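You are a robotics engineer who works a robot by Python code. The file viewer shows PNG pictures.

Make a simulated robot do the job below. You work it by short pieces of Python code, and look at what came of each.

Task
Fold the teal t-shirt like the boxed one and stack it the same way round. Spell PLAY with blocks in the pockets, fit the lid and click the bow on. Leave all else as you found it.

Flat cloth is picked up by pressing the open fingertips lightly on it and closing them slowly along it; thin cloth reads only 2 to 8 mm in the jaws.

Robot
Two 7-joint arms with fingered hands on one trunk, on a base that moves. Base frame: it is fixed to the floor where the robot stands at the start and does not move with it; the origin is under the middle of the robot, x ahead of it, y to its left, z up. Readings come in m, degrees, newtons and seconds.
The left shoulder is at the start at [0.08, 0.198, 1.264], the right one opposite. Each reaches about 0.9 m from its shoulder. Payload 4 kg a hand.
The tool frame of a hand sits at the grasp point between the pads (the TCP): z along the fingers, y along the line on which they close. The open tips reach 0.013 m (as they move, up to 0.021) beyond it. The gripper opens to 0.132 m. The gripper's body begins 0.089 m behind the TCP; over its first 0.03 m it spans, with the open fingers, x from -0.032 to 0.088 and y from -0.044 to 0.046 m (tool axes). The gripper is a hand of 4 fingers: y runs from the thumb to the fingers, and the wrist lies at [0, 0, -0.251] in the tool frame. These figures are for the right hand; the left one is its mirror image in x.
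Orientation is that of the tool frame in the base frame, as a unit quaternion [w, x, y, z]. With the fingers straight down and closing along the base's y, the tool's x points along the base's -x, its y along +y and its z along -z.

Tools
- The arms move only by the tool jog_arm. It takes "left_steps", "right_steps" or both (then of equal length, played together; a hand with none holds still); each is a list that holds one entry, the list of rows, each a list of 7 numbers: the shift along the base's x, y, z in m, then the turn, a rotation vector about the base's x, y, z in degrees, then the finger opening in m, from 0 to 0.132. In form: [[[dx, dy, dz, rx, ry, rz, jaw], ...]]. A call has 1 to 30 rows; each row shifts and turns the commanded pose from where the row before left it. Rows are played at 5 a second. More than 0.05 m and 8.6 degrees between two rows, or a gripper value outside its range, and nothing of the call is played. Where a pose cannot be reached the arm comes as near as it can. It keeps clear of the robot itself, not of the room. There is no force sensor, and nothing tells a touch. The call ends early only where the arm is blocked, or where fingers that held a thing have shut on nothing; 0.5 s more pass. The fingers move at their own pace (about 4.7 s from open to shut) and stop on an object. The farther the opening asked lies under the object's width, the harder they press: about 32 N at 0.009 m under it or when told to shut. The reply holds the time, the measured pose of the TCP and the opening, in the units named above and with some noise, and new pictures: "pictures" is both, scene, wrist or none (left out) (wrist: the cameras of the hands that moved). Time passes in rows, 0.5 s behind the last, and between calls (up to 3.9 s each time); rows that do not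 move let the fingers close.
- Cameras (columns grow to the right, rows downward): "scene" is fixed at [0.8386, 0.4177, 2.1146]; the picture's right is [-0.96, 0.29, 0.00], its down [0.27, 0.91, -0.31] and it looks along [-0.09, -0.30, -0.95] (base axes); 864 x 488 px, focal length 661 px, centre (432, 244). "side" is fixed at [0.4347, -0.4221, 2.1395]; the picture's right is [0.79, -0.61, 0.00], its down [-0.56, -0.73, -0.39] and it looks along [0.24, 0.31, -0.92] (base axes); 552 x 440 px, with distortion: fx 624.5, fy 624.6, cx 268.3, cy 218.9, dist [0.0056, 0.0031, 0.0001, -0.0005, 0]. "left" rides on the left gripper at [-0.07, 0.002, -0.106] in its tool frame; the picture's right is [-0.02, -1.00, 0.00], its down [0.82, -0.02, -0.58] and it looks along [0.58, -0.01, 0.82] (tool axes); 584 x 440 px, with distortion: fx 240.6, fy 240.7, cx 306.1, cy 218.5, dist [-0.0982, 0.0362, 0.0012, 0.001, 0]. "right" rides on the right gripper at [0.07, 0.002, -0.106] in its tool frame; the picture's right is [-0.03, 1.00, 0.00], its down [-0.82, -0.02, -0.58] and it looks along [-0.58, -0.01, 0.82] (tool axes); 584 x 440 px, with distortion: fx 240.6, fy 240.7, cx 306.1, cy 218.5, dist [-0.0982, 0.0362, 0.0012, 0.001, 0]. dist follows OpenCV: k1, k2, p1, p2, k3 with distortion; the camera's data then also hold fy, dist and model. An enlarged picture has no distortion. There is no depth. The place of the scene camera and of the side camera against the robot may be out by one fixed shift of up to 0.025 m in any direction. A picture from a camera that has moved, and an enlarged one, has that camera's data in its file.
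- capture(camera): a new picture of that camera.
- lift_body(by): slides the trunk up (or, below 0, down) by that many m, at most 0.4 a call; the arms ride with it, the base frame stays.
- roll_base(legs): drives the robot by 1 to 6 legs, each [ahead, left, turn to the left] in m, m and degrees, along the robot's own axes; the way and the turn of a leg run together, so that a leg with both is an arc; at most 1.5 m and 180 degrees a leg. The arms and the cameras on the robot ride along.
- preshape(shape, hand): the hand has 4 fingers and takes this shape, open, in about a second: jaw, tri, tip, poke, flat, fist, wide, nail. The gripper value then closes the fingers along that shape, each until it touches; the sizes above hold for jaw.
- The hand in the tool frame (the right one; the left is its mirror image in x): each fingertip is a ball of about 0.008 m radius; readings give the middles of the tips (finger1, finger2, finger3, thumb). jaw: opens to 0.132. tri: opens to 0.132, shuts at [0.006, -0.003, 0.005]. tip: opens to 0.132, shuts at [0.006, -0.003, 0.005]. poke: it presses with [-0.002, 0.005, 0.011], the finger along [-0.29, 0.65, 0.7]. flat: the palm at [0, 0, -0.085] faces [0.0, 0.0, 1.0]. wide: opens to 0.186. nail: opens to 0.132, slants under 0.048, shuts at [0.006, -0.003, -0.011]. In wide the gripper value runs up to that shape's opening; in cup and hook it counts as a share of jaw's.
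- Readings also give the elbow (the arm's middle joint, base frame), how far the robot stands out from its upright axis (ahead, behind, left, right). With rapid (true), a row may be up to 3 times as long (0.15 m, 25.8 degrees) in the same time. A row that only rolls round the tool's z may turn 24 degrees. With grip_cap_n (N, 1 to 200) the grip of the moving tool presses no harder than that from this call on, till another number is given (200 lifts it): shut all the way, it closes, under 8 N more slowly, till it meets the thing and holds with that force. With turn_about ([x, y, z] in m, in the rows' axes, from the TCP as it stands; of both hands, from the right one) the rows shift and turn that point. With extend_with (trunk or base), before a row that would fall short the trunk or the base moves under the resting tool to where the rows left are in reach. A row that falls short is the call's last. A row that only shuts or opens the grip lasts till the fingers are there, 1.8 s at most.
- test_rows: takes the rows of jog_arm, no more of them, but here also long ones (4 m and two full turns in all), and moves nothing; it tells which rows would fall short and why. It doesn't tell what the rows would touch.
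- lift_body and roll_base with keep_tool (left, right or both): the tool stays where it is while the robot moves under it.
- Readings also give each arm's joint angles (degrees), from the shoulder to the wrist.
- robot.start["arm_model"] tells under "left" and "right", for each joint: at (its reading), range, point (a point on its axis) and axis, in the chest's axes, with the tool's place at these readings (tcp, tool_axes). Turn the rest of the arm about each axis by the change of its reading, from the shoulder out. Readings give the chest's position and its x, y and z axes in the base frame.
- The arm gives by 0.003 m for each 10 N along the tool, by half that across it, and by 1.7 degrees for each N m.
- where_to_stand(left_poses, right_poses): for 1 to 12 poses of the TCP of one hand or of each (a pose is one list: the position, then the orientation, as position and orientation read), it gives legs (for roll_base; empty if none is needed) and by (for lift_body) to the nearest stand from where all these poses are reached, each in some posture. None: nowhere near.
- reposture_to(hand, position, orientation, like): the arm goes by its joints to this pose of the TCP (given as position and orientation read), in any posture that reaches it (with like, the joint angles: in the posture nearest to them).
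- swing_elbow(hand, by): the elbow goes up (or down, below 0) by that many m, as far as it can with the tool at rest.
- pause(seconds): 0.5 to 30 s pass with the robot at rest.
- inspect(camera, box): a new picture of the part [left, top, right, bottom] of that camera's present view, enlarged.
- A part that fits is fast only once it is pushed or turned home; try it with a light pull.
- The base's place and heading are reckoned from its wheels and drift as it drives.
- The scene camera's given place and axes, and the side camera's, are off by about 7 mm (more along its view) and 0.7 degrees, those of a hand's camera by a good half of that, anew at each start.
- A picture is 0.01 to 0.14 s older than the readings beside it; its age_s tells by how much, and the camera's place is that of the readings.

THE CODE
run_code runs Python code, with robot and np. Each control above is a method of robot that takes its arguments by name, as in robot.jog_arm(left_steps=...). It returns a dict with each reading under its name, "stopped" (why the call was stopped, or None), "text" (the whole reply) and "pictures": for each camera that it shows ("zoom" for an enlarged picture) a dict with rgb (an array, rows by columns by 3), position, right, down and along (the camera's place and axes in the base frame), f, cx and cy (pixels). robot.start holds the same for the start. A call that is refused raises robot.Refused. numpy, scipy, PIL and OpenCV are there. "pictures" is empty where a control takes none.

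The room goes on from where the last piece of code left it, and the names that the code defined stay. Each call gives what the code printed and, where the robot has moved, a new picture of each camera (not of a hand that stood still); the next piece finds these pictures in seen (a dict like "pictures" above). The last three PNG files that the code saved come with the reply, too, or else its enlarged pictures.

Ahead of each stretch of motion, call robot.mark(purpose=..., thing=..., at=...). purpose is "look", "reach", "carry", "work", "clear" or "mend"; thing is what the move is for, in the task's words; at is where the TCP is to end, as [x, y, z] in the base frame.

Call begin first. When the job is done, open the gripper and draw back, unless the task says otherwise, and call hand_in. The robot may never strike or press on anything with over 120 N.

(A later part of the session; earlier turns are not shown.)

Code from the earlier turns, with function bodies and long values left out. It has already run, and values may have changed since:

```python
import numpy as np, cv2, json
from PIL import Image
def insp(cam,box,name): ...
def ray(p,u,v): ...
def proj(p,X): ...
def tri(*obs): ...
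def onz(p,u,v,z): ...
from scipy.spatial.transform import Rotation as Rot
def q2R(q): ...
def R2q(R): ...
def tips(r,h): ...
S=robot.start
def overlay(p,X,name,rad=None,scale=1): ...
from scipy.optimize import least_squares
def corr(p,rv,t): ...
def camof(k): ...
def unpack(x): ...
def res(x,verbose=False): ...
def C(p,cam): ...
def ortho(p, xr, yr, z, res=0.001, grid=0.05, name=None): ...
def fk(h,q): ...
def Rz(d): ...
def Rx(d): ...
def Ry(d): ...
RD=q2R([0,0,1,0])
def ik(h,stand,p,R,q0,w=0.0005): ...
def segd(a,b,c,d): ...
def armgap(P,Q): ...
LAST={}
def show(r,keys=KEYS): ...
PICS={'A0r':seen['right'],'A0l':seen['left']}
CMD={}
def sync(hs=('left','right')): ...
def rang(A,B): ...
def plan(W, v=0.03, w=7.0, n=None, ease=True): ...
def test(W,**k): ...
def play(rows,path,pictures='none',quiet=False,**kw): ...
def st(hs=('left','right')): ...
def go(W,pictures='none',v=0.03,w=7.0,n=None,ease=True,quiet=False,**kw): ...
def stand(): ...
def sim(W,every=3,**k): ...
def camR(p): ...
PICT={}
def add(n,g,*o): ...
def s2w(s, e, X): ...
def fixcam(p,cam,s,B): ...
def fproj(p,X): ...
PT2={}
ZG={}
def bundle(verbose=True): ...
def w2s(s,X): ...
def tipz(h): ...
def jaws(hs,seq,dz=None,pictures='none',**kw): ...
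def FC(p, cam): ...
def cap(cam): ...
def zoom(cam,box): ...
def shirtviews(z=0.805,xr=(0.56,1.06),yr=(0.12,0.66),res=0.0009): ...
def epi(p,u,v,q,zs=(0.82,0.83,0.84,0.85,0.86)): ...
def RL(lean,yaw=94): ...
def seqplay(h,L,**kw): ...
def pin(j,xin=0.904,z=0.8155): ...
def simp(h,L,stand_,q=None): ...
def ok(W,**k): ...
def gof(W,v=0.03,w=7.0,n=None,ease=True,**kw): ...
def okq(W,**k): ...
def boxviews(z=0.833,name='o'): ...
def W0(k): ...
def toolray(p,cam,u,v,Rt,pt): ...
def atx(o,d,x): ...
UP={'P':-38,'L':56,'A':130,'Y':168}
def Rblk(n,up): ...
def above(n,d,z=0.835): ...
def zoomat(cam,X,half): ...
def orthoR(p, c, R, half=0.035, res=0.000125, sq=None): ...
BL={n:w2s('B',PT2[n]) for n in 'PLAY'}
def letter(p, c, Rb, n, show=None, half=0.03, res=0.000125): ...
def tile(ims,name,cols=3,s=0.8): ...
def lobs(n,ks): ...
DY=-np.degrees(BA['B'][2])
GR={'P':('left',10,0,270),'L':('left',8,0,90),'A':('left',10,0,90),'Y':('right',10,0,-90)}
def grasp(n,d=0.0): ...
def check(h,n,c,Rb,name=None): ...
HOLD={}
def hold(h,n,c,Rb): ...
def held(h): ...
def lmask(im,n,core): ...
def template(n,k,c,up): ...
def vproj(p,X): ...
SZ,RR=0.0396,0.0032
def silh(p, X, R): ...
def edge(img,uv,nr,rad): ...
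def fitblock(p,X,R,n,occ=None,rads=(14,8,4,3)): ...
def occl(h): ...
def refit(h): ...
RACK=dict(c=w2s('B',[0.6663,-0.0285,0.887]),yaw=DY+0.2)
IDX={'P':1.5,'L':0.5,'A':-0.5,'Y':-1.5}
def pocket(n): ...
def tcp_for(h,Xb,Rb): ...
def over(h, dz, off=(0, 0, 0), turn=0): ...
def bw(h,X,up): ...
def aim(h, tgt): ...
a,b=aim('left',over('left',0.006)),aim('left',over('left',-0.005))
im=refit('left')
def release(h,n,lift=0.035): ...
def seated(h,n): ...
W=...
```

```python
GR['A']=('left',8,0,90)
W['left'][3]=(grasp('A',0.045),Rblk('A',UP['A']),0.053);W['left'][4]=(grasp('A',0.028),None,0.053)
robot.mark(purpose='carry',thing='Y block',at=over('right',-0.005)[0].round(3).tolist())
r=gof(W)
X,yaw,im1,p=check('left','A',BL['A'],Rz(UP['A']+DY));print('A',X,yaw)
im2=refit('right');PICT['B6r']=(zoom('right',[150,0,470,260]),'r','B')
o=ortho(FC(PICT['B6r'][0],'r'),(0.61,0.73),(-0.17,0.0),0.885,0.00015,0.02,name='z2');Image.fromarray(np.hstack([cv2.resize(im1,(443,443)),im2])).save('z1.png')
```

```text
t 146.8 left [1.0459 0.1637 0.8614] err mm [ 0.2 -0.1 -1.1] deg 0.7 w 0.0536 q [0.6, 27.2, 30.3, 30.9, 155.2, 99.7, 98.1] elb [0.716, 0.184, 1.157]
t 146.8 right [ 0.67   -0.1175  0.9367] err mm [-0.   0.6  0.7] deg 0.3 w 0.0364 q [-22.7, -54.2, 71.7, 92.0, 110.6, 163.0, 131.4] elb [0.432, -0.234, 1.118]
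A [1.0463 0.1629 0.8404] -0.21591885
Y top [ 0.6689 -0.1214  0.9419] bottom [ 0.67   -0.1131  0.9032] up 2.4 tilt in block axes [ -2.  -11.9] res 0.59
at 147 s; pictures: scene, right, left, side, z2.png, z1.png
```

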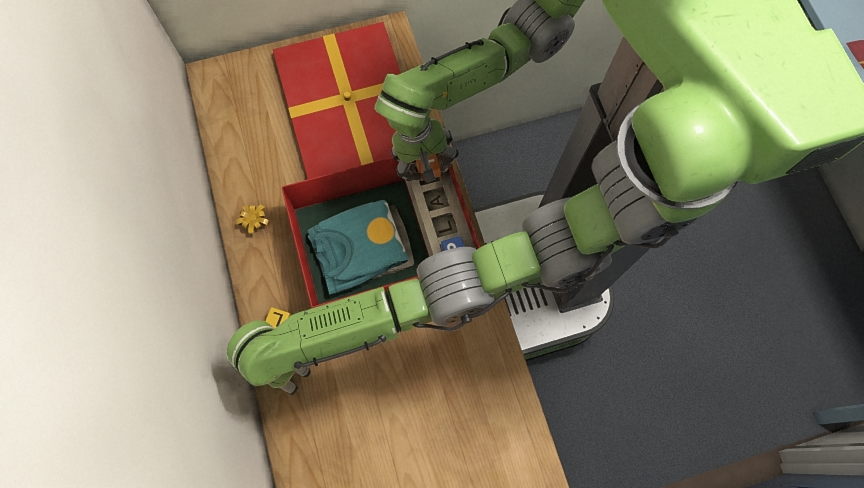

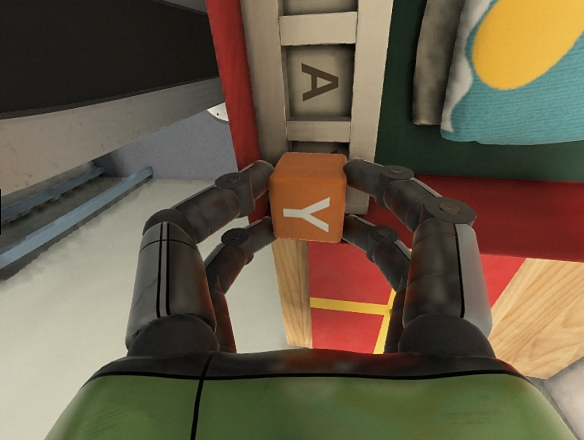

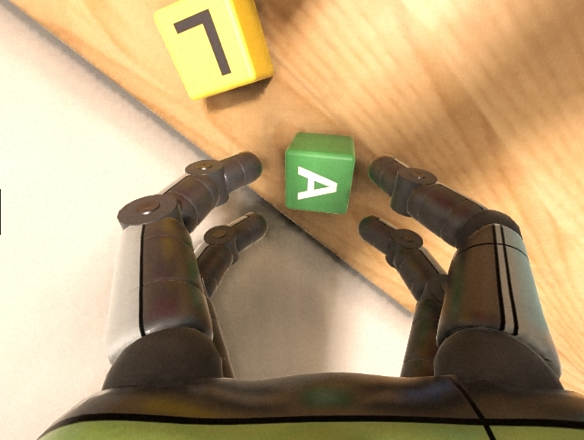

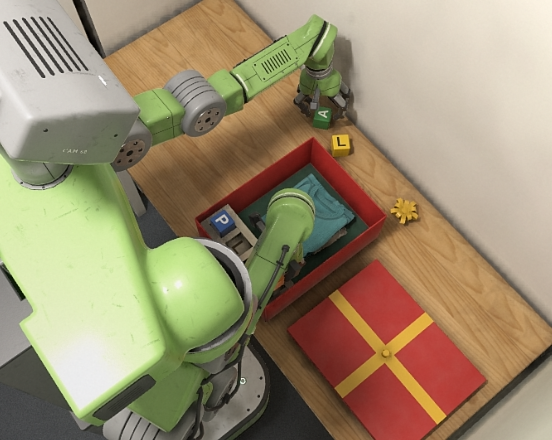

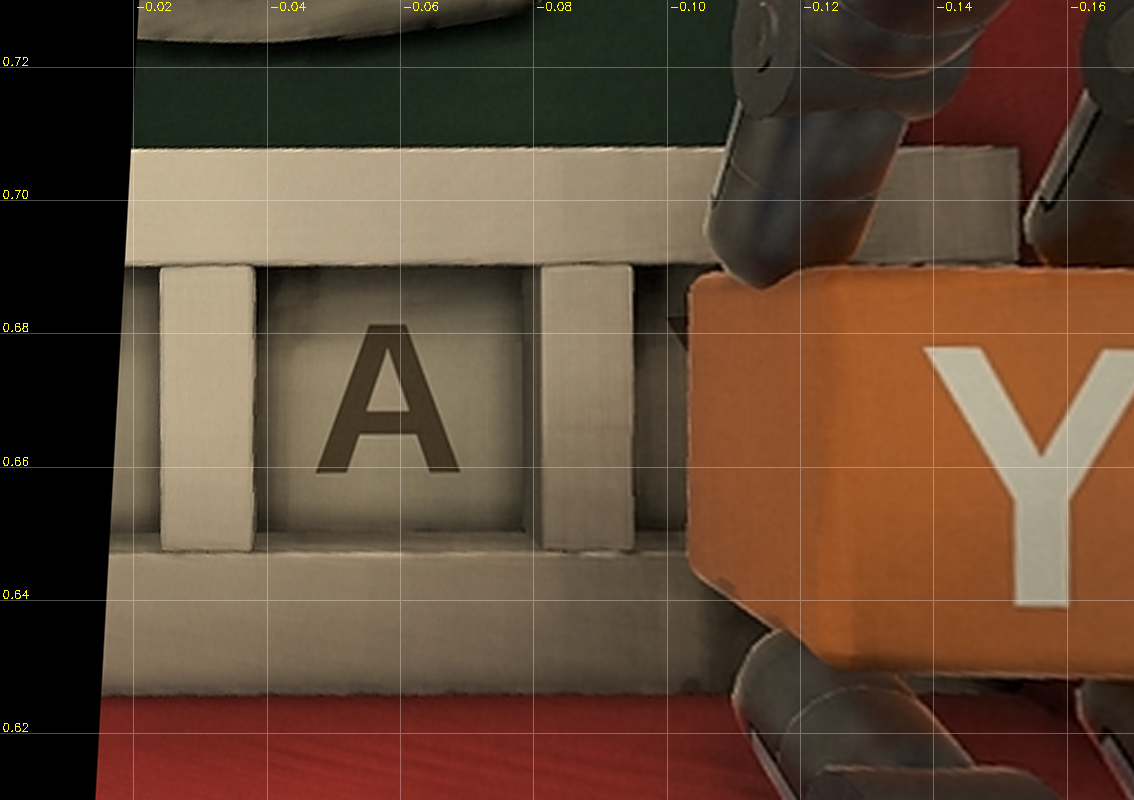

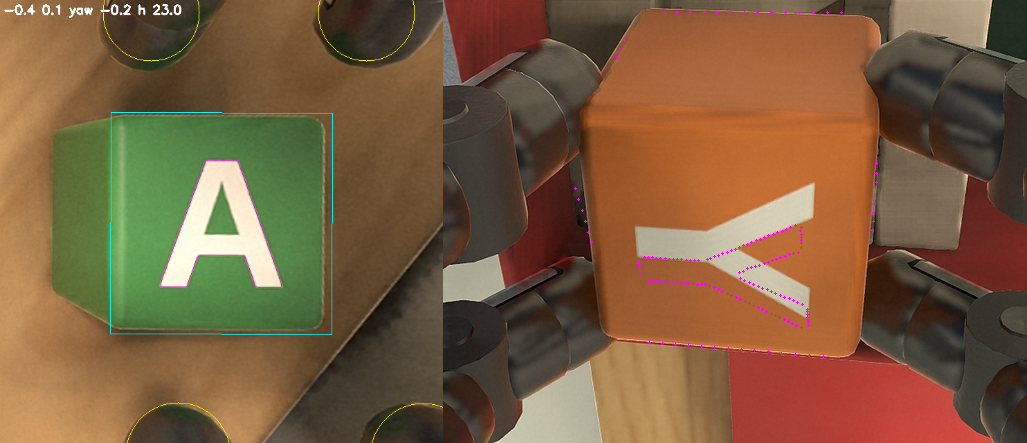

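```python
def refit(h,c=None,Rb=None):
    n=HOLD[h][0];X,R=held(h) if c is None else (c,Rb)
    p=FC(zoomat(h,X-R[:,2]*0.01,75),h[0]);X1,yaw,_=letter(p,X,R,n)
    X,R,im,e=fitblock(p,X1,R@Rz(yaw),n,occl(h),rads=(7,7,4,3))
    Rt=q2R(LAST[h+'_orientation']);HOLD[h]=(n,Rt.T@(X-np.array(LAST[h+'_position'])),Rt.T@R)
    up=np.degrees(np.arctan2(R[1,0],R[0,0]))
    print(n,'top',X,'bottom',X-R[:,2]*SZ,'up %.1f'%up,'tilt in block axes',np.degrees(Rz(up).T@R[:,2])[:2].round(1),'res %.2f'%e);return im
im=refit('right',pocket('Y')+[0,0,0.02+SZ],Rz(0));tile([im],'z1',1,1)
```

```text
Y top [ 0.6701 -0.1141  0.9457] bottom [ 0.67   -0.1141  0.9061] up 0.2 tilt in block axes [ 0.1 -0.1] res 0.29
at 147 s; pictures: z1.png
```

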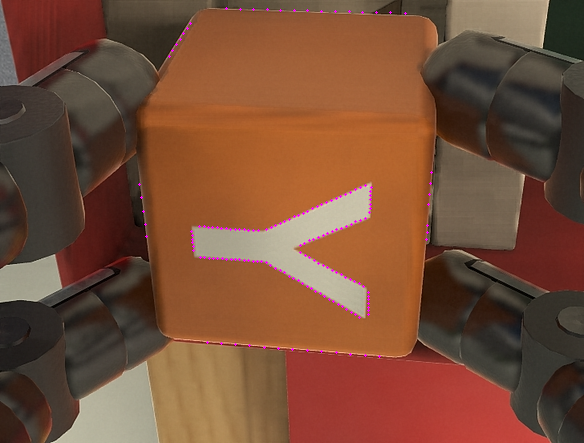

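```python
rr=robot.capture(camera='right');p=rr['pictures']['right'];print([k for k in rr.keys()]);print(rr['text'][:300])
Rt=q2R(LAST['right_orientation']);print(Rt.T@(p['position']-LAST['right_position']),Rt.T@camR(p))
for k in('B6r',):
    q=PICT[k][0];print(Rt.T@(q['position']-LAST['right_position']))
print(HOLD['right'],LAST['right_position'],LAST['right_orientation'],CMD['right'][0])
```

```text
['stopped', 'text', 'taken', 'pictures']
taken
[ 0.0711  0.0022 -0.1053] [[-0.0259 -0.8163 -0.5771]
 [ 0.9997 -0.0213 -0.0144]
 [-0.0006 -0.5772  0.8166]]
[ 0.0711  0.0022 -0.1053]
('Y', array([ 0.0033, -0.0014, -0.0089]), array([[ 0.0056,  1.    , -0.0027],
       [ 0.9871, -0.0059, -0.16  ],
       [-0.16  , -0.0018, -0.9871]])) [0.67, -0.1175, 0.9367] [-0.057, 0.706, 0.704, -0.058] [ 0.67   -0.1181  0.936 ]
at 147 s; pictures: none, as the robot has not moved
```

```python
def rackfit(h,n,show=None):
    # edges of the dividers and rails near pocket n in this hand's present picture
    p=FC(zoom(h,[170,0,450,215]),h[0]);img=cv2.GaussianBlur(np.sqrt(p['rgb'].astype(np.float32)),(0,0),1.0)
    c=RACK['c'].copy();yaw=RACK['yaw'];side=np.sign(p['position'][1]-pocket(n)[1]);y0=IDX[n]*0.057
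    P=[];T=[]
    for k in(0,1):
        yc=y0+side*(0.0285+0.057*k)
        for e in(-0.007,0.007):
            for x in np.linspace(-0.017,0.017,14): P.append([x,yc+e,0]);T.append([1,0,0])
        for y in np.linspace(0.012,0.045,10):
            if k==0:
                for x in(-0.0215,0.0215,0.039): P.append([x,yc+side*y,0]);T.append([0,1,0])
    P=np.array(P,float);T=np.array(T,float)
    for rad in(8,5,3):
        uv=vproj(p,c+P@Rz(yaw).T);t=vproj(p,c+(P+T*1e-3)@Rz(yaw).T)-uv;t/=np.linalg.norm(t,axis=1)[:,None];nr=np.c_[-t[:,1],t[:,0]]
        s,g,_=edge(img,uv,nr,rad);tg=uv+nr*s[:,None];w=((uv[:,1]>8)&(uv[:,1]<435))*1.0
        f=lambda x:np.r_[((vproj(p,c+[x[0],x[1],0]+P@Rz(yaw).T)-tg)*nr).sum(1)*w]
        x=least_squares(f,np.zeros(2),loss='soft_l1',f_scale=0.7,x_scale=0.001).x;c[:2]+=x
    im=p['rgb'].copy()
    for u,v in vproj(p,c+P@Rz(yaw).T): cv2.circle(im,(int(round(u)),int(round(v))),1,(255,0,255),-1)
    return c+Rz(yaw)@np.array([0,y0,0]),im
BL['A'][:2]=[1.0463,0.1629]
pY=CMD['right'][0]+[-0.001,-0.0016,-0.016]
W={'left':[(grasp('A'),Rblk('A',UP['A']),0.053)],'right':[(pY,None,0)]}
robot.mark(purpose='reach',thing='A block',at=grasp('A').round(3).tolist())
r=gof(W,v=0.01)
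X,yaw,im1,p=check('left','A',BL['A'],Rz(UP['A']+DY));print('A',X,yaw,((tips(LAST,'left')-X)@Rz(UP['A']+DY+yaw)*1000).round(1).tolist())
im2=refit('right');pk,im3=rackfit('right','Y');print('pocket',pk)
Image.fromarray(np.hstack([cv2.resize(im1,(443,443)),im2,im3])).save('z1.png')
```

```text
t 148.1 left [1.0456 0.1636 0.8337] err mm [-0.3  0.2 -0.8] deg 0.7 w 0.0536 q [0.6, 30.1, 24.6, 29.2, 157.8, 93.8, 100.2] elb [0.72, 0.185, 1.153]
t 148.1 right [ 0.669  -0.1196  0.9204] err mm [-0.   0.1  0.4] deg 0.3 w 0.0364 q [-22.4, -50.8, 64.9, 94.6, 112.9, 160.4, 133.4] elb [0.43, -0.2351, 1.106]
A [1.0462 0.1631 0.8404] -0.11872847 [[-33.6, 17.7, -7.0], [-33.3, -18.4, -5.9], [35.4, -17.4, -16.2], [35.2, 18.2, -15.5]]
Y top [ 0.6691 -0.1163  0.9295] bottom [ 0.669  -0.1162  0.8899] up 0.2 tilt in block axes [ 0.  -0.1] res 0.28
pocket [ 0.6688 -0.1166  0.885 ]
at 148 s; pictures: scene, right, left, side, z1.png
```

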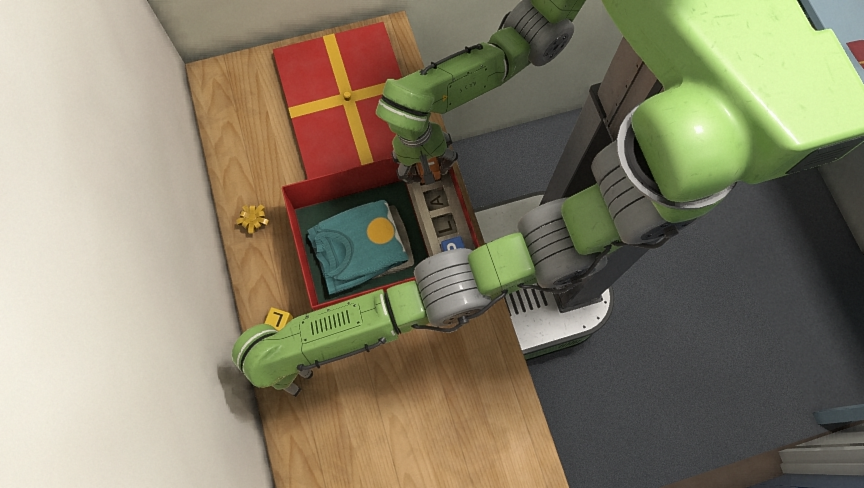

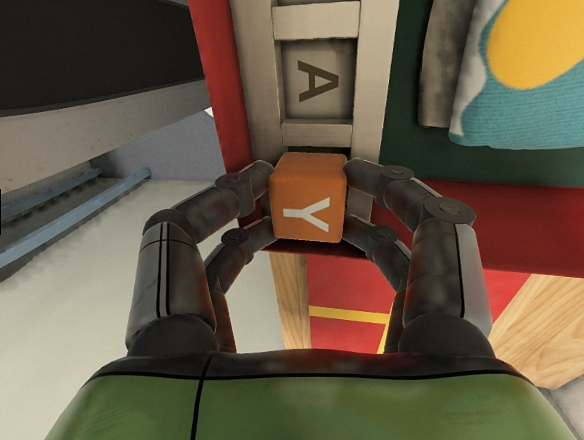

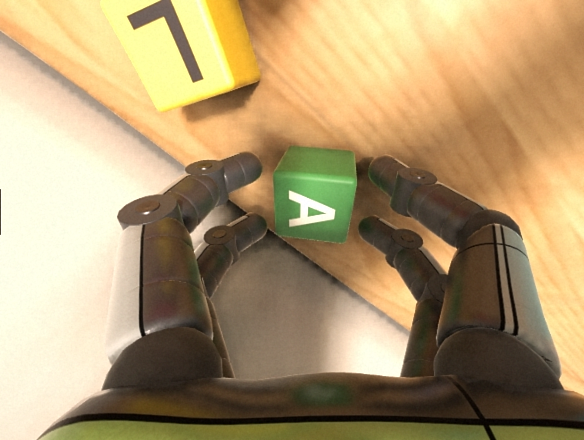

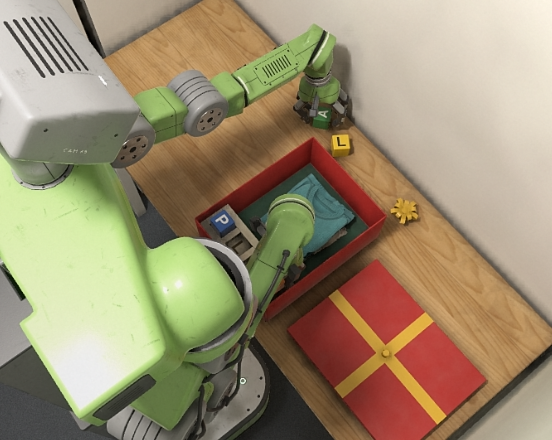

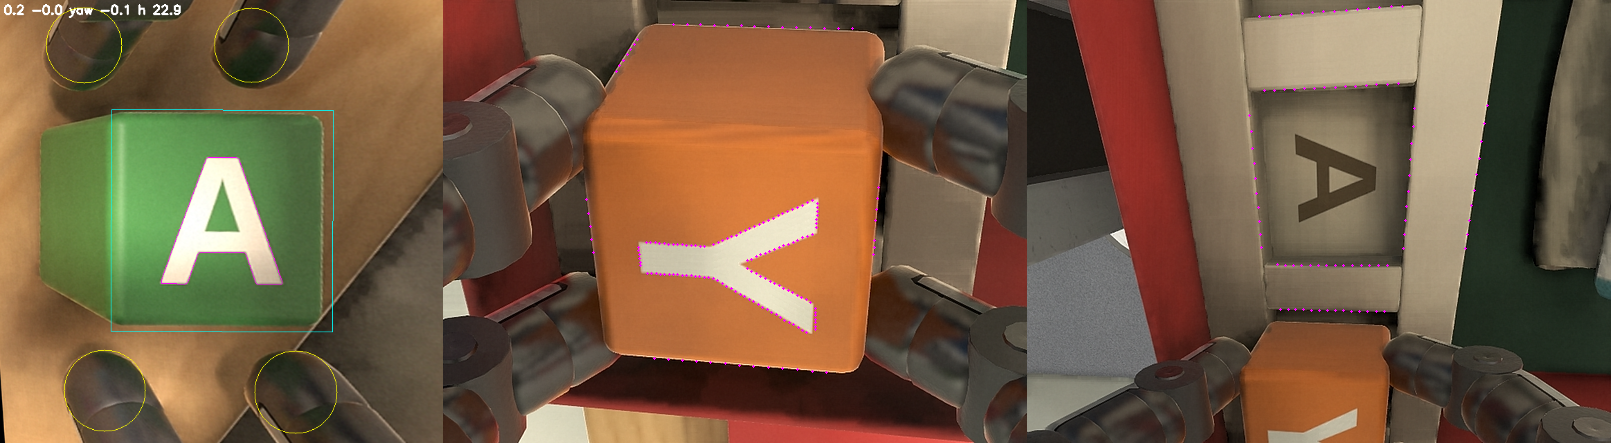

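```python
def seq2(D,**kw):
    rows={};path={}
    for h,L in D.items():
        rs=[];Ps=[CMD[h][0].copy()];Rs=[CMD[h][1]];J=[CMD[h][2]]
        for p,R,j in L:
            p=np.array(p,float) if p is not None else Ps[-1];R=R if R is not None else Rs[-1];j=j if j is not None else J[-1]
            rs.append([*(p-Ps[-1]).tolist(),*np.degrees(Rot.from_matrix(R@Rs[-1].T).as_rotvec()).tolist(),float(j)]);Rs.append(R);Ps.append(p);J.append(j)
        rows[h]=rs;path[h]=(np.array(Ps),Rs,J)
    return play(rows,path,**kw)
robot.mark(purpose='carry',thing='Y block',at=(CMD['right'][0]+[0,0,-0.01]).round(3).tolist())
p=CMD['right'][0].copy();N_=(None,None,None)
r=seq2({'left':[(None,None,0.0),N_,N_,N_,N_],'right':[(p+[-0.0001,-0.0003,-0.003],None,0),(p+[-0.0001,-0.0003,-0.006],None,0),(p+[-0.0001,-0.0003,-0.008],None,0),(p+[-0.0001,-0.0003,-0.0098],None,0),N_]},grip_cap_n=15)
print(LAST['left_fingertips'])
hold('left','A',BL['A'],Rz(UP['A']+DY));im1=refit('left');im2=refit('right');tile([im1,im2],'z1',2,1)
```

```text
t 149.6 left [1.0458 0.1637 0.8335] err mm [-0.1  0.3 -1. ] deg 0.8 w 0.036 q [0.6, 30.2, 24.4, 29.1, 157.9, 93.6, 100.3] elb [0.72, 0.184, 1.153]
t 149.6 right [ 0.6688 -0.1199  0.9107] err mm [-0.1  0.1  0.5] deg 0.3 w 0.0364 q [-22.3, -49.5, 62.2, 94.9, 115.9, 157.1, 136.2] elb [0.428, -0.235, 1.101]
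[[-0.018, 0.0253, 0.0058], [0.0174, 0.0253, 0.0053], [0.0178, -0.0243, 0.0048], [-0.0183, -0.0247, 0.0052]]
A [1.0468 0.1634 0.8404] 0.35 tips [[-25.1, 18.5, -9.4], [-24.9, -16.9, -8.6], [24.3, -17.2, -14.9], [24.5, 18.9, -15.7]]
A top [1.046  0.163  0.8414] bottom [1.0468 0.1623 0.8018] up 130.2 tilt in block axes [1.6 0.3] res 0.29
Y top [ 0.6689 -0.1165  0.9198] bottom [ 0.6688 -0.1165  0.8802] up 0.2 tilt in block axes [ 0.1 -0. ] res 0.27
at 150 s; pictures: scene, right, left, side, z1.png
```

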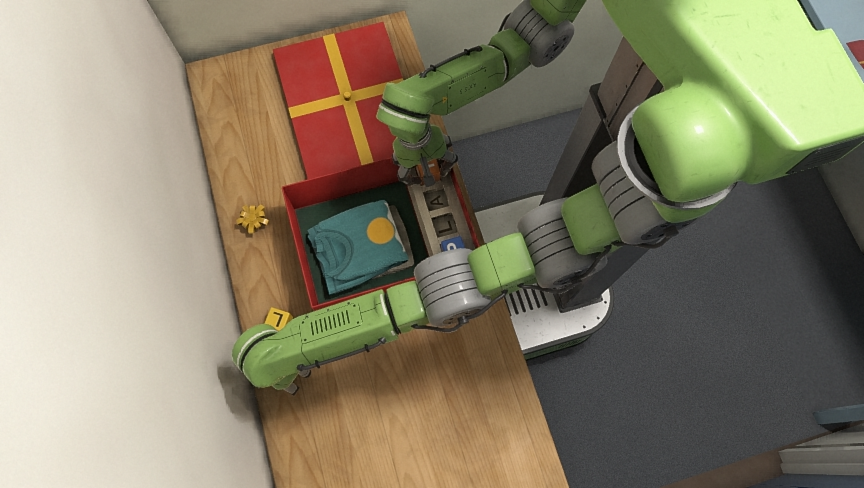

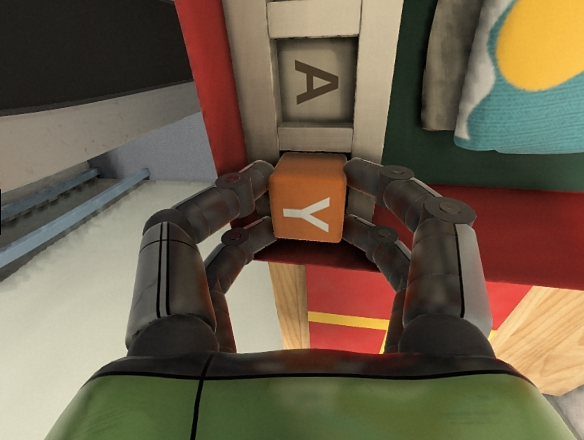

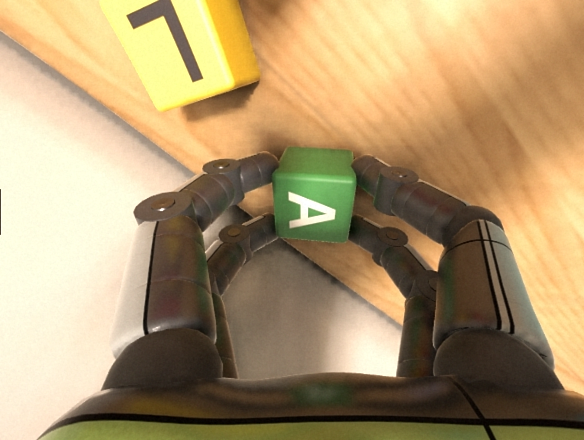

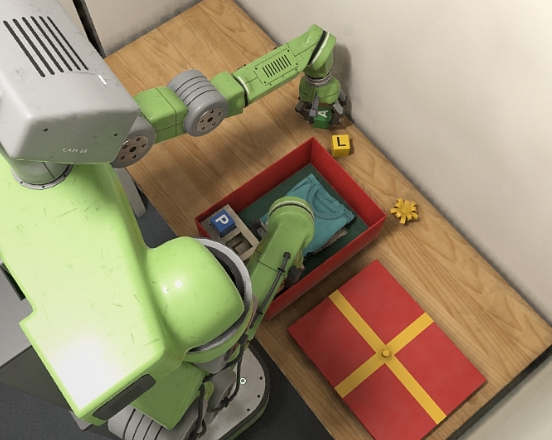

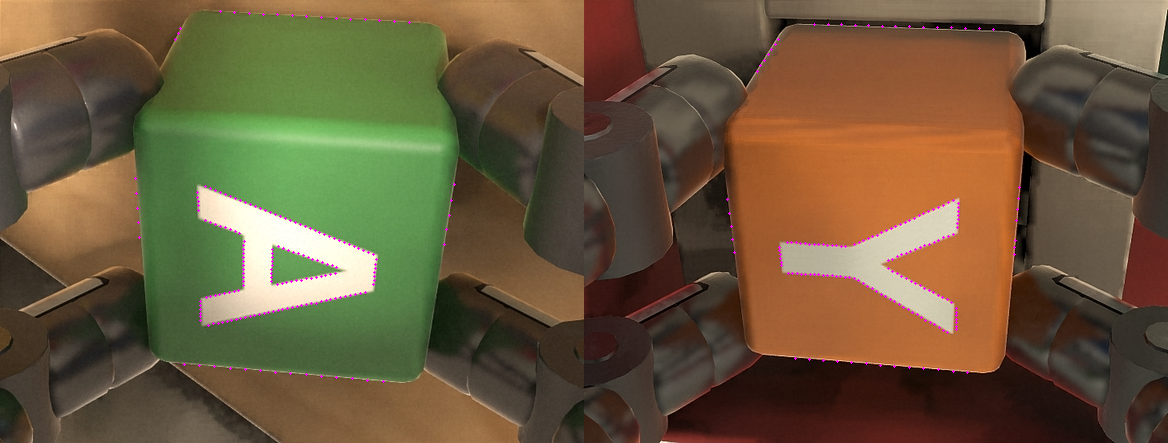

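```python
now=cap('right')
def palm(p):
    g=p['rgb'].astype(float);gr=(g[...,1]-g[...,2]>12)&(g[...,1]>g[...,0]+3)
    return [int(350+np.argmax(gr[350:,u])) for u in(120,160,250,300,350,400,450)], [int(np.argmax(gr[v])) for v in(400,420,435)]
for k,p in(('start',S['pictures']['right']),('A1',PICS['A1r']),('B0',PICT['B0r'][0]),('now',now)): print(k,palm(p))
for h in('left','right'):
    p=cap(h);Rt=q2R(LAST[h+'_orientation']);print(h,Rt.T@(p['position']-LAST[h+'_position']),(Rt.T@camR(p))[:,2],HOLD[h][1])
Image.fromarray(np.hstack([PICT['B0r'][0]['rgb'],now['rgb']])).save('z1.png')
```

```text
start ([375, 377, 378, 377, 377, 379, 377], [73, 58, 48])
A1 ([380, 377, 379, 377, 377, 380, 377], [87, 69, 55])
B0 ([375, 377, 380, 377, 377, 379, 377], [76, 62, 51])
now ([375, 377, 379, 377, 377, 379, 377], [73, 57, 47])
left [-0.0689  0.0021 -0.1064] [ 0.5772 -0.0145  0.8164] [-0.0003  0.0017 -0.0077]
right [ 0.0711  0.0021 -0.1052] [-0.577  -0.0141  0.8167] [ 0.0034 -0.0014 -0.009 ]
at 150 s; pictures: z1.png
```

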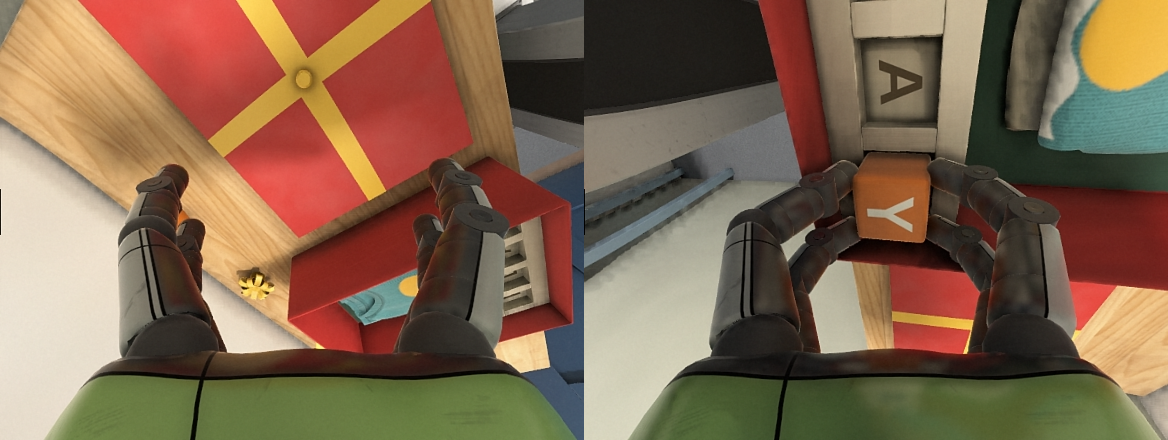

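```python
p=CMD['right'][0].copy();robot.mark(purpose='clear',thing='Y block',at=(p+[0.004,0,0.035]).round(3).tolist())
pl=CMD['left'][0].copy();Rl=CMD['left'][1].copy()
r=seq2({'right':[(p+[0.0012,0,0],None,0.045),(None,None,0.045),(p+[0.0015,0,0.008],None,0.045),(p+[0.002,0,0.02],None,0.048),(p+[0.004,0,0.033],None,0.054)],
'left':[(pl+[-0.001,0,0.004],None,0),(pl+[-0.003,0,0.014],None,0),(pl+[-0.008,0.002,0.028],Rz(-3)@Rl,0),(pl+[-0.015,0.004,0.04],Rz(-9)@Rl,0),(pl+[-0.022,0.006,0.048],Rz(-16)@Rl,0)]})
def seated(h,n):
    c=pocket(n)+[0,0,SZ-0.0115];p=FC(zoomat(h,c,90),h[0]);X1,yaw,_=letter(p,c,Rz(0),n);X,R,im,e=fitblock(p,X1,Rz(yaw),n,occl(h),rads=(7,7,4,3))
    print(n,'top',X,'off mm',((X-c)*1000).round(1),'up %.1f'%np.degrees(np.arctan2(R[1,0],R[0,0])),'tilt',np.degrees(R[:2,2]).round(1),'res %.2f'%e);return im
tile([seated('right','Y')],'z1',1,1)
STUD=w2s('B',PT2['stud']);print(STUD,ZG)
RLID=Rz(-120)@RD
def studtcp(c,R): return np.array(c)-R@np.array([0.018,0,0.005])
ps=studtcp([STUD[0],STUD[1],0.8315],RLID)
W={'left':[bw('left',[1.005,0.172,0.90],80),bw('left',[0.985,0.17,0.93],45),bw('left',[0.90,0.12,0.972],22),bw('left',[0.76,0.0,0.974],5),over('left',0.04,(0.006,0.004,0)),over('left',0.016)],
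'right':[([0.69,-0.145,0.953],Ry(7)@Rz(-93)@RD,0.05),([0.715,-0.21,0.953],Ry(4)@Rz(-101)@RD,0.045),([0.745,-0.29,0.93],Rz(-110)@RD,0.04),(ps+[-0.006,0.015,0.062],Rz(-118)@RD,0.035),(ps+[0,0,0.045],RLID,0.032),(ps+[0,0,0.036],RLID,0.032)]}
sim(W);print(okq(W))
```

```text
t 151.2 right [ 0.6735 -0.1198  0.9439] err mm [0.6 0.2 0.7] deg 0.3 w 0.0536 q [-21.9, -55.7, 75.1, 90.1, 110.1, 163.4, 130.1] elb [0.434, -0.232, 1.125]
t 151.2 left [1.0241 0.1699 0.8819] err mm [ 0.2  0.5 -0.6] deg 0.5 w 0.036 q [1.9, 21.0, 38.5, 33.0, 152.4, 108.5, 77.1] elb [0.701, 0.189, 1.155]
Y top [ 0.6696 -0.116   0.9136] off mm [-0.6  1.8  0.5] up 0.2 tilt [0.2 1.6] res 0.37
[ 0.7799 -0.3672  0.8357] {'blk': np.float64(0.8403810421114559), 'box': np.float64(0.9195579705795334), 'cl': np.float64(0.8030625549936825), 'lid': np.float64(0.821699124319765), 'pk': np.float64(0.8733993782303232), 'tab': np.float64(0.8001441673779927)}
0 l [  2.  22.  38.  32. 153. 108.  77.] e0.000/0.0 elb[0.7  0.19 1.16] r [-22. -56.  75.  90. 110. 163. 130.] e0.000/0.0 elb[ 0.44 -0.23  1.12] gap 0.199
3 l [  2.  21.  40.  30. 152. 110.  62.] e0.000/0.0 elb[0.7  0.19 1.16] r [-20. -56.  76.  90. 110. 163. 130.] e0.000/0.0 elb[ 0.44 -0.23  1.13] gap 0.207
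6 l [  2.  20.  44.  27. 149. 113.  42.] e0.000/0.0 elb[0.7  0.19 1.17] r [-16. -57.  76.  91. 110. 162. 128.] e0.000/0.0 elb[ 0.43 -0.23  1.13] gap 0.224
9 l [  1.  19.  49.  23. 147. 116.  22.] e0.000/0.0 elb[0.7  0.19 1.18] r [ -9. -56.  75.  92. 111. 159. 127.] e0.000/0.0 elb[ 0.43 -0.22  1.13] gap 0.252
12 l [  0.  16.  58.  19. 143. 121.   1.] e0.000/0.0 elb[0.7  0.18 1.19] r [  1. -54.  74.  92. 113. 156. 124.] e0.000/0.0 elb[ 0.44 -0.21  1.12] gap 0.285
15 l [ -5.  -5.  83.  21. 136. 131. -17.] e0.000/0.0 elb[0.63 0.17 1.2 ] r [ 14. -45.  66.  91. 120. 148. 124.] e0.000/0.0 elb[ 0.46 -0.21  1.1 ] gap 0.271
18 l [-13. -23.  94.  30. 133. 136. -21.] e0.000/0.0 elb[0.58 0.16 1.19] r [ 22. -39.  62.  87. 123. 144. 124.] e0.000/0.0 elb[ 0.48 -0.21  1.1 ] gap 0.259
21 l [-24. -34.  94.  45. 129. 142. -22.] e0.000/0.0 elb[0.54 0.15 1.17] r [ 28. -33.  59.  83. 126. 140. 125.] e0.000/0.0 elb[ 0.49 -0.22  1.09] gap 0.247
24 l [-38. -43.  94.  55. 128. 143. -15.] e0.000/0.0 elb[0.51 0.16 1.17] r [ 30. -29.  56.  81. 128. 137. 127.] e0.000/0.0 elb[ 0.51 -0.23  1.09] gap 0.185
27 l [-48. -45.  89.  61. 131. 140.  -5.] e0.000/0.0 elb[0.49 0.16 1.15] r [ 31. -26.  52.  80. 130. 134. 130.] e0.000/0.0 elb[ 0.51 -0.23  1.08] gap 0.132
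28 l [-48. -44.  86.  62. 133. 138.  -3.] e0.000/0.0 elb[0.49 0.17 1.14] r [ 31. -26.  52.  80. 131. 133. 131.] e0.000/0.0 elb[ 0.51 -0.23  1.08] gap 0.131
(28, "(row 14: the arm would meet the robot's body; short by 0.02 m and 2.0 degre")
at 151 s; pictures: scene, right, left, side, z1.png
```

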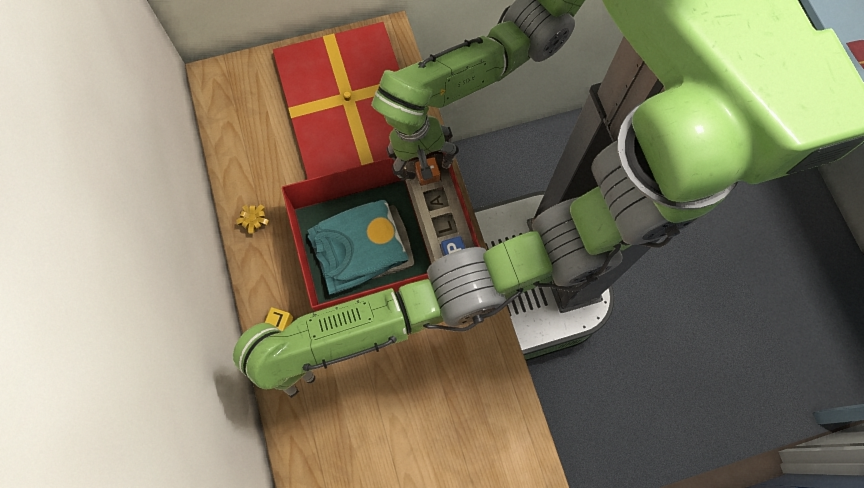

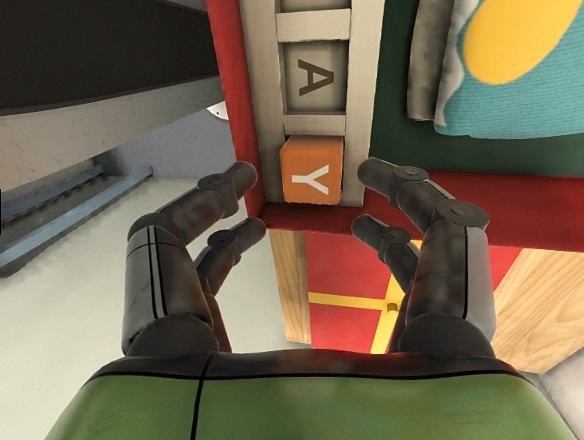

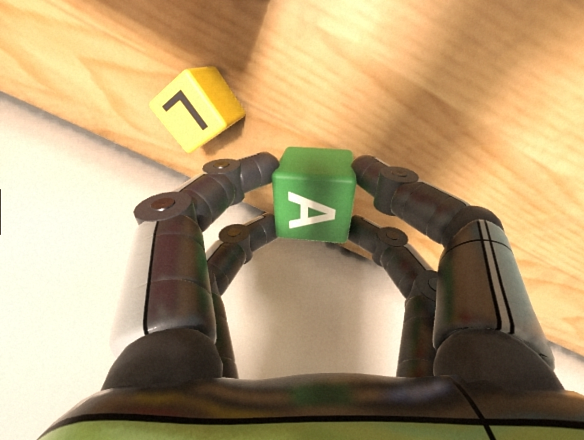

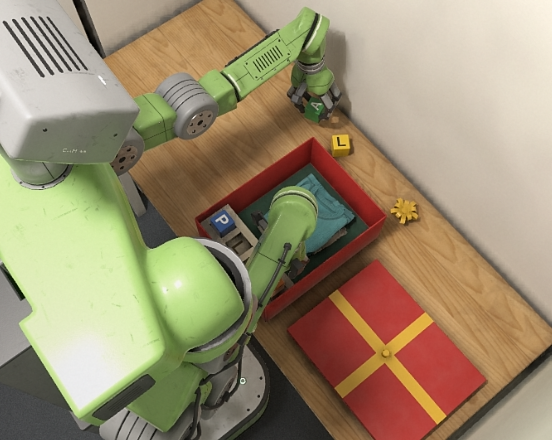

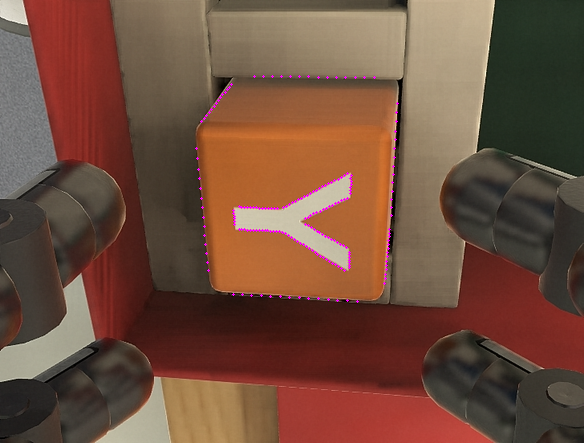

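```python
import inspect as _I
from PIL import Image
a=robot.capture(camera='scene')['pictures']['scene']; b=robot.capture(camera='side')['pictures']['side']; c=robot.capture(camera='left')['pictures']['left']
Image.fromarray(a['rgb']).save('s1.png');Image.fromarray(b['rgb']).save('s2.png');Image.fromarray(c['rgb']).save('s3.png')
```

```text
at 151 s; pictures: s1.png, s2.png, s3.png
```

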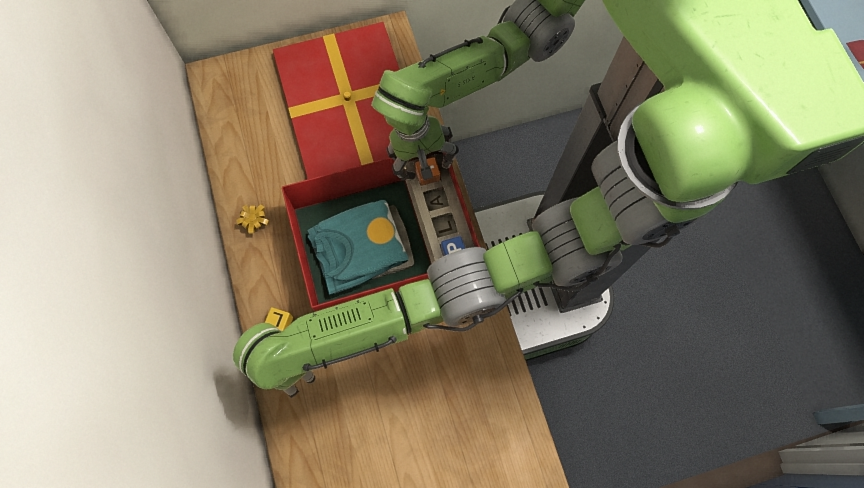

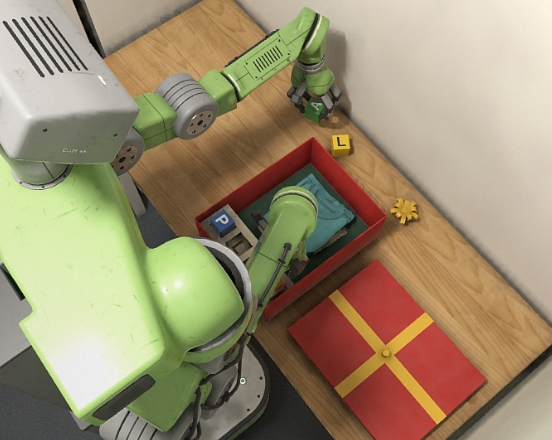

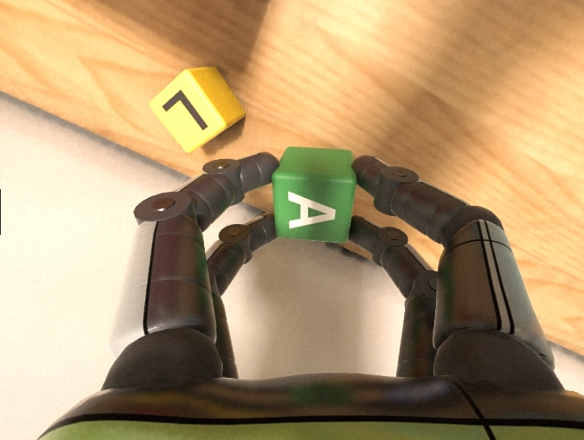

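```python
print(okq({'left':W['left']}))
print(okq({'right':W['right']}))
sim(W,every=2)
```

```text
(28, '(row 25: the arm would meet the other arm; short by 0.01 m and 0.0 degrees;')
(12, "(row 6: the arm would meet the robot's body; short by 0.02 m and 2.0 degree")
0 l [  2.  22.  38.  32. 153. 108.  77.] e0.000/0.0 elb[0.7  0.19 1.16] r [-22. -56.  75.  90. 110. 163. 130.] e0.000/0.0 elb[ 0.44 -0.23  1.12] gap 0.199
2 l [  2.  22.  39.  31. 152. 109.  69.] e0.000/0.0 elb[0.7  0.19 1.16] r [-21. -56.  75.  90. 110. 163. 130.] e0.000/0.0 elb[ 0.44 -0.23  1.13] gap 0.202
4 l [  2.  21.  41.  29. 151. 111.  55.] e0.000/0.0 elb[0.7  0.19 1.16] r [-19. -57.  76.  91. 110. 163. 129.] e0.000/0.0 elb[ 0.44 -0.23  1.13] gap 0.212
6 l [  2.  20.  44.  27. 149. 113.  42.] e0.000/0.0 elb[0.7  0.19 1.17] r [-16. -57.  76.  91. 110. 162. 128.] e0.000/0.0 elb[ 0.43 -0.23  1.13] gap 0.224
8 l [  1.  20.  47.  25. 148. 115.  28.] e0.000/0.0 elb[0.7  0.19 1.18] r [-12. -56.  75.  92. 111. 160. 128.] e0.000/0.0 elb[ 0.43 -0.22  1.13] gap 0.241
10 l [  1.  19.  51.  22. 146. 118.  15.] e0.000/0.0 elb[0.7  0.19 1.18] r [ -6. -56.  75.  93. 112. 158. 126.] e0.000/0.0 elb[ 0.43 -0.22  1.12] gap 0.264
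12 l [  0.  16.  58.  20. 143. 121.   1.] e0.000/0.0 elb[0.7  0.18 1.19] r [  1. -54.  74.  92. 113. 156. 124.] e0.000/0.0 elb[ 0.44 -0.21  1.12] gap 0.285
14 l [ -3.   3.  74.  20. 138. 129. -12.] e0.000/0.0 elb[0.66 0.17 1.2 ] r [ 10. -49.  69.  92. 117. 151. 124.] e0.000/0.0 elb[ 0.45 -0.21  1.11] gap 0.279
16 l [ -8. -12.  88.  23. 134. 133. -20.] e0.000/0.0 elb[0.61 0.16 1.2 ] r [ 18. -43.  64.  91. 121. 146. 125.] e0.000/0.0 elb[ 0.46 -0.21  1.1 ] gap 0.263
18 l [-13. -23.  94.  30. 133. 136. -21.] e0.000/0.0 elb[0.58 0.16 1.19] r [ 22. -39.  62.  87. 123. 144. 124.] e0.000/0.0 elb[ 0.48 -0.21  1.1 ] gap 0.259
20 l [-20. -31.  94.  41. 130. 140. -22.] e0.000/0.0 elb[0.55 0.15 1.18] r [ 26. -35.  60.  85. 125. 142. 124.] e0.000/0.0 elb[ 0.49 -0.22  1.09] gap 0.253
22 l [-28. -37.  94.  48. 128. 143. -21.] e0.000/0.0 elb[0.53 0.15 1.17] r [ 29. -31.  58.  82. 126. 140. 126.] e0.000/0.0 elb[ 0.5  -0.22  1.09] gap 0.236
24 l [-38. -43.  94.  55. 128. 143. -15.] e0.000/0.0 elb[0.51 0.16 1.17] r [ 30. -29.  56.  81. 128. 138. 127.] e0.000/0.0 elb[ 0.51 -0.23  1.09] gap 0.185
26 l [-46. -46.  92.  60. 129. 143.  -8.] e0.000/0.0 elb[0.5  0.16 1.16] r [ 31. -27.  53.  80. 129. 135. 129.] e0.000/0.0 elb[ 0.51 -0.23  1.08] gap 0.139
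28 l [-48. -44.  86.  62. 133. 138.  -3.] e0.000/0.0 elb[0.49 0.17 1.14] r [ 31. -26.  51.  80. 131. 133. 131.] e0.000/0.0 elb[ 0.51 -0.23  1.08] gap 0.131
at 151 s; pictures: scene, side
```

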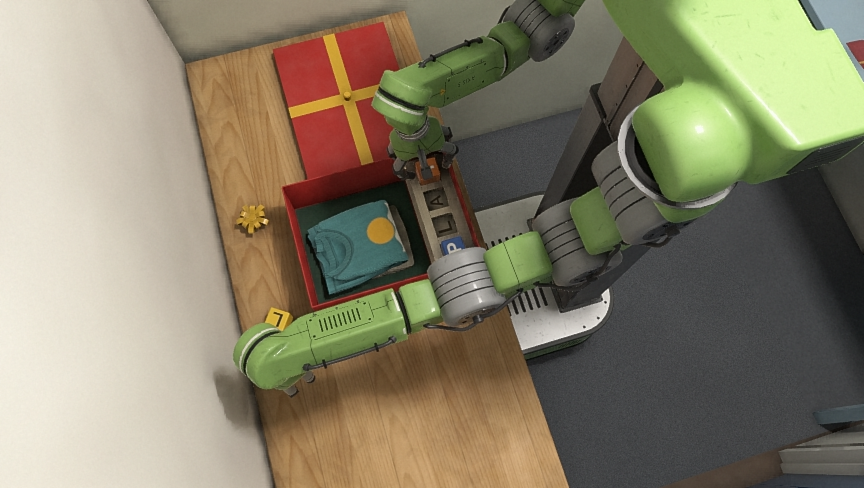

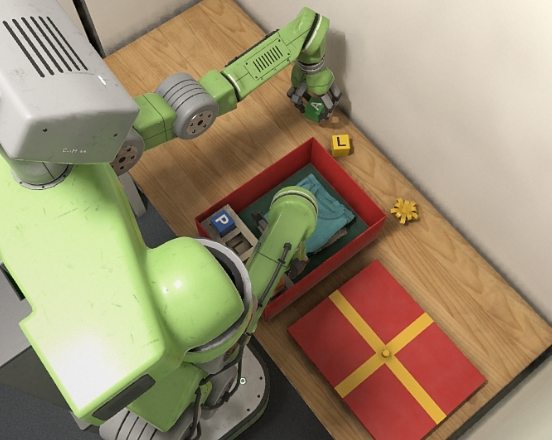

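```python
rows,path=plan({'right':W['right']})
print(robot.test_rows(right_steps=[rows['right']])['text'])
print(path['right'][0].round(3))
def RR(yaw,lx=0,ly=0): return Ry(ly)@Rx(lx)@Rz(yaw)@RD
print(CMD['right'][1].round(2), RR(-90,0,9).round(2))
ps=np.array([0.7709,-0.3828,0.8365])
for name,L in {
 'a':[([0.70,-0.14,0.953],RR(-92,0,7),0.05),([0.76,-0.21,0.953],RR(-100,0,3),0.045),([0.78,-0.29,0.93],RR(-110),0.04),(ps+[0,0.012,0.06],RR(-118),0.035),(ps+[0,0,0.036],RR(-120),0.032)],
 'b':[([0.70,-0.14,0.953],RR(-92,0,7),0.05),([0.80,-0.20,0.953],RR(-100,0,0),0.045),([0.81,-0.29,0.93],RR(-110),0.04),(ps+[0,0.012,0.06],RR(-118),0.035),(ps+[0,0,0.036],RR(-120),0.032)],
 'c':[([0.69,-0.145,0.953],RR(-90,0,9),0.05),([0.715,-0.21,0.953],RR(-90,0,9),0.045),([0.745,-0.29,0.93],RR(-95,0,7),0.04),(ps+[0,0.012,0.06],RR(-110,0,3),0.035),(ps+[0,0,0.036],RR(-120),0.032)],
 'd':[([0.69,-0.145,0.953],RR(-90,5,9),0.05),([0.715,-0.21,0.953],RR(-95,10,5),0.045),([0.745,-0.29,0.93],RR(-105,10,3),0.04),(ps+[0,0.012,0.06],RR(-115,3,0),0.035),(ps+[0,0,0.036],RR(-120),0.032)],
 'e':[([0.69,-0.145,0.953],RR(-90,-5,9),0.05),([0.715,-0.21,0.953],RR(-95,-10,5),0.045),([0.745,-0.29,0.93],RR(-105,-10,3),0.04),(ps+[0,0.012,0.06],RR(-115,-3,0),0.035),(ps+[0,0,0.036],RR(-120),0.032)],
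 }.items():
    print(name,okq({'right':L}),okq({'right':L,'left':W['left'][:3]+W['left'][3:6:2]}))
```

```text
right hand would fall short: row 6, 7, 8, 9, 10, 11 (row 6: the arm would meet the robot's body; short by 0.02 m and 2.0 degrees; another posture of the arm reaches the last pose; with extend_with the robot looks for a place from which the rows are in reach)
right fingertips at the last pose, as now bent (base frame): [[0.81, -0.385, 0.868], [0.792, -0.416, 0.867], [0.733, -0.381, 0.867], [0.75, -0.35, 0.867]]
[[ 0.673 -0.12   0.943]
 [ 0.68  -0.129  0.948]
 [ 0.692 -0.148  0.953]
 [ 0.703 -0.176  0.953]
 [ 0.713 -0.204  0.953]
 [ 0.723 -0.231  0.95 ]
 [ 0.734 -0.258  0.942]
 [ 0.743 -0.285  0.932]
 [ 0.751 -0.312  0.923]
 [ 0.757 -0.34   0.913]
 [ 0.764 -0.365  0.9  ]
 [ 0.771 -0.382  0.884]
 [ 0.771 -0.383  0.872]]
[[ 0.    0.99 -0.16]
 [ 1.   -0.   -0.01]
 [-0.01 -0.16 -0.99]] [[-0.    0.99 -0.16]
 [ 1.    0.    0.  ]
 [ 0.   -0.16 -0.99]]
a (13, 'OK') (27, 'OK')
b (15, 'OK') (27, 'OK')
c (13, "(row 6: the arm would meet the robot's body; short by 0.012 m and 1.0 degre") (27, "(row 14: the arm would meet the robot's body; short by 0.023 m and 1.0 degr")
d (12, "(row 4: the arm would meet the robot's body; short by 0.006 m and 1.0 degre") (27, "(row 11: the arm would meet the robot's body; short by 0.005 m and 0.0 degr")
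e (12, 'OK') (27, 'OK')
at 151 s; pictures: scene, side
```

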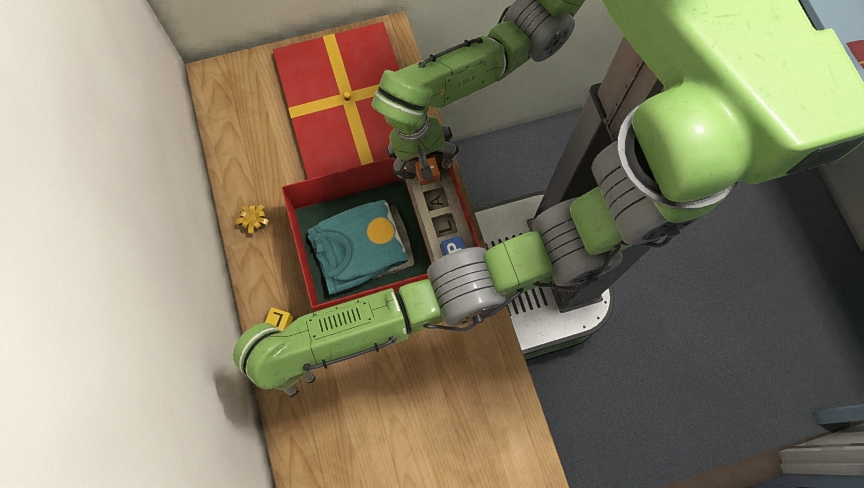

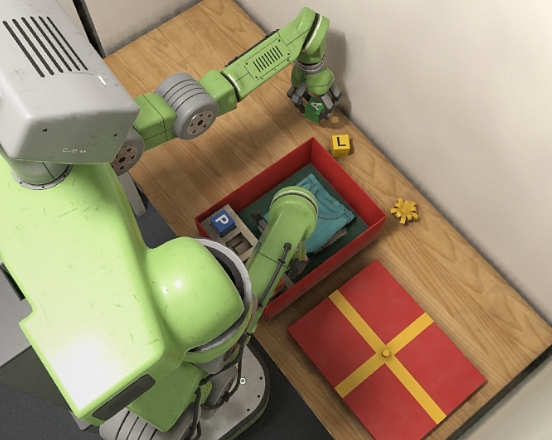

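```python
RLID=Rz(-120)@RD
print(ps, studtcp([STUD[0],STUD[1],0.8315],RLID))
WR=[([0.705,-0.138,0.953],RR(-92,0,7),0.05),([0.75,-0.175,0.955],RR(-97,0,4),0.047),([0.785,-0.24,0.948],RR(-104,0,1),0.044),([0.785,-0.32,0.922],RR(-113),0.04),(ps+[0,0.005,0.05],RR(-119),0.034),(ps+[0,0,0.036],RR(-120),0.032)]
W2={'left':W['left'],'right':WR}
print(okq(W2))
robot.mark(purpose='carry',thing='A block',at=W['left'][-1][0].round(3).tolist())
r=gof(W2)
im1=refit('left');c,im2=rackfit('left','A');print('pocket',c,pocket('A'))
Image.fromarray(im1).save('a1.png');Image.fromarray(im2).save('a2.png')
```

```text
[ 0.7709 -0.3828  0.8365] [ 0.7709 -0.3828  0.8365]
(28, 'OK')
t 157.6 left [ 0.6714 -0.0617  0.9321] err mm [ 0.5 -0.6 -0.6] deg 0.3 w 0.036 q [-47.9, -39.9, 77.9, 70.0, 126.6, 146.0, -8.9] elb [0.494, 0.163, 1.123]
t 157.6 right [ 0.7709 -0.3835  0.8725] err mm [ 0.  -0.7  0. ] deg 0.2 w 0.0304 q [30.5, -28.7, 57.1, 75.9, 132.0, 131.6, 131.8] elb [0.507, -0.23, 1.084]
Traceback (most recent call last):
  File "code103", line 8, in <module>
    im1=refit('left');c,im2=rackfit('left','A');print('pocket',c,pocket('A'))
  File "code92", line 5, in refit
    X,R,im,e=fitblock(p,X1,R@Rz(yaw),n,occl(h),rads=(7,7,4,3))
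             ~~~~~~~~^^^^^^^^^^^^^^^^^^^^^^^^^^^^^^^^^^^^^^^^^
  File "code85", line 46, in fitblock
    P1,T1=TPL[n];P2,T2=silh(p,X,R)
                       ~~~~^^^^^^^
  File "code85", line 27, in silh
    o=R.T@(p['position']-X);h=SZ/2-RR;P=[];T=[]
                              ~~~~^~~
TypeError: unsupported operand type(s) for -: 'float' and 'function'
at 158 s; pictures: scene, right, left, side, 405_zoom.png
```

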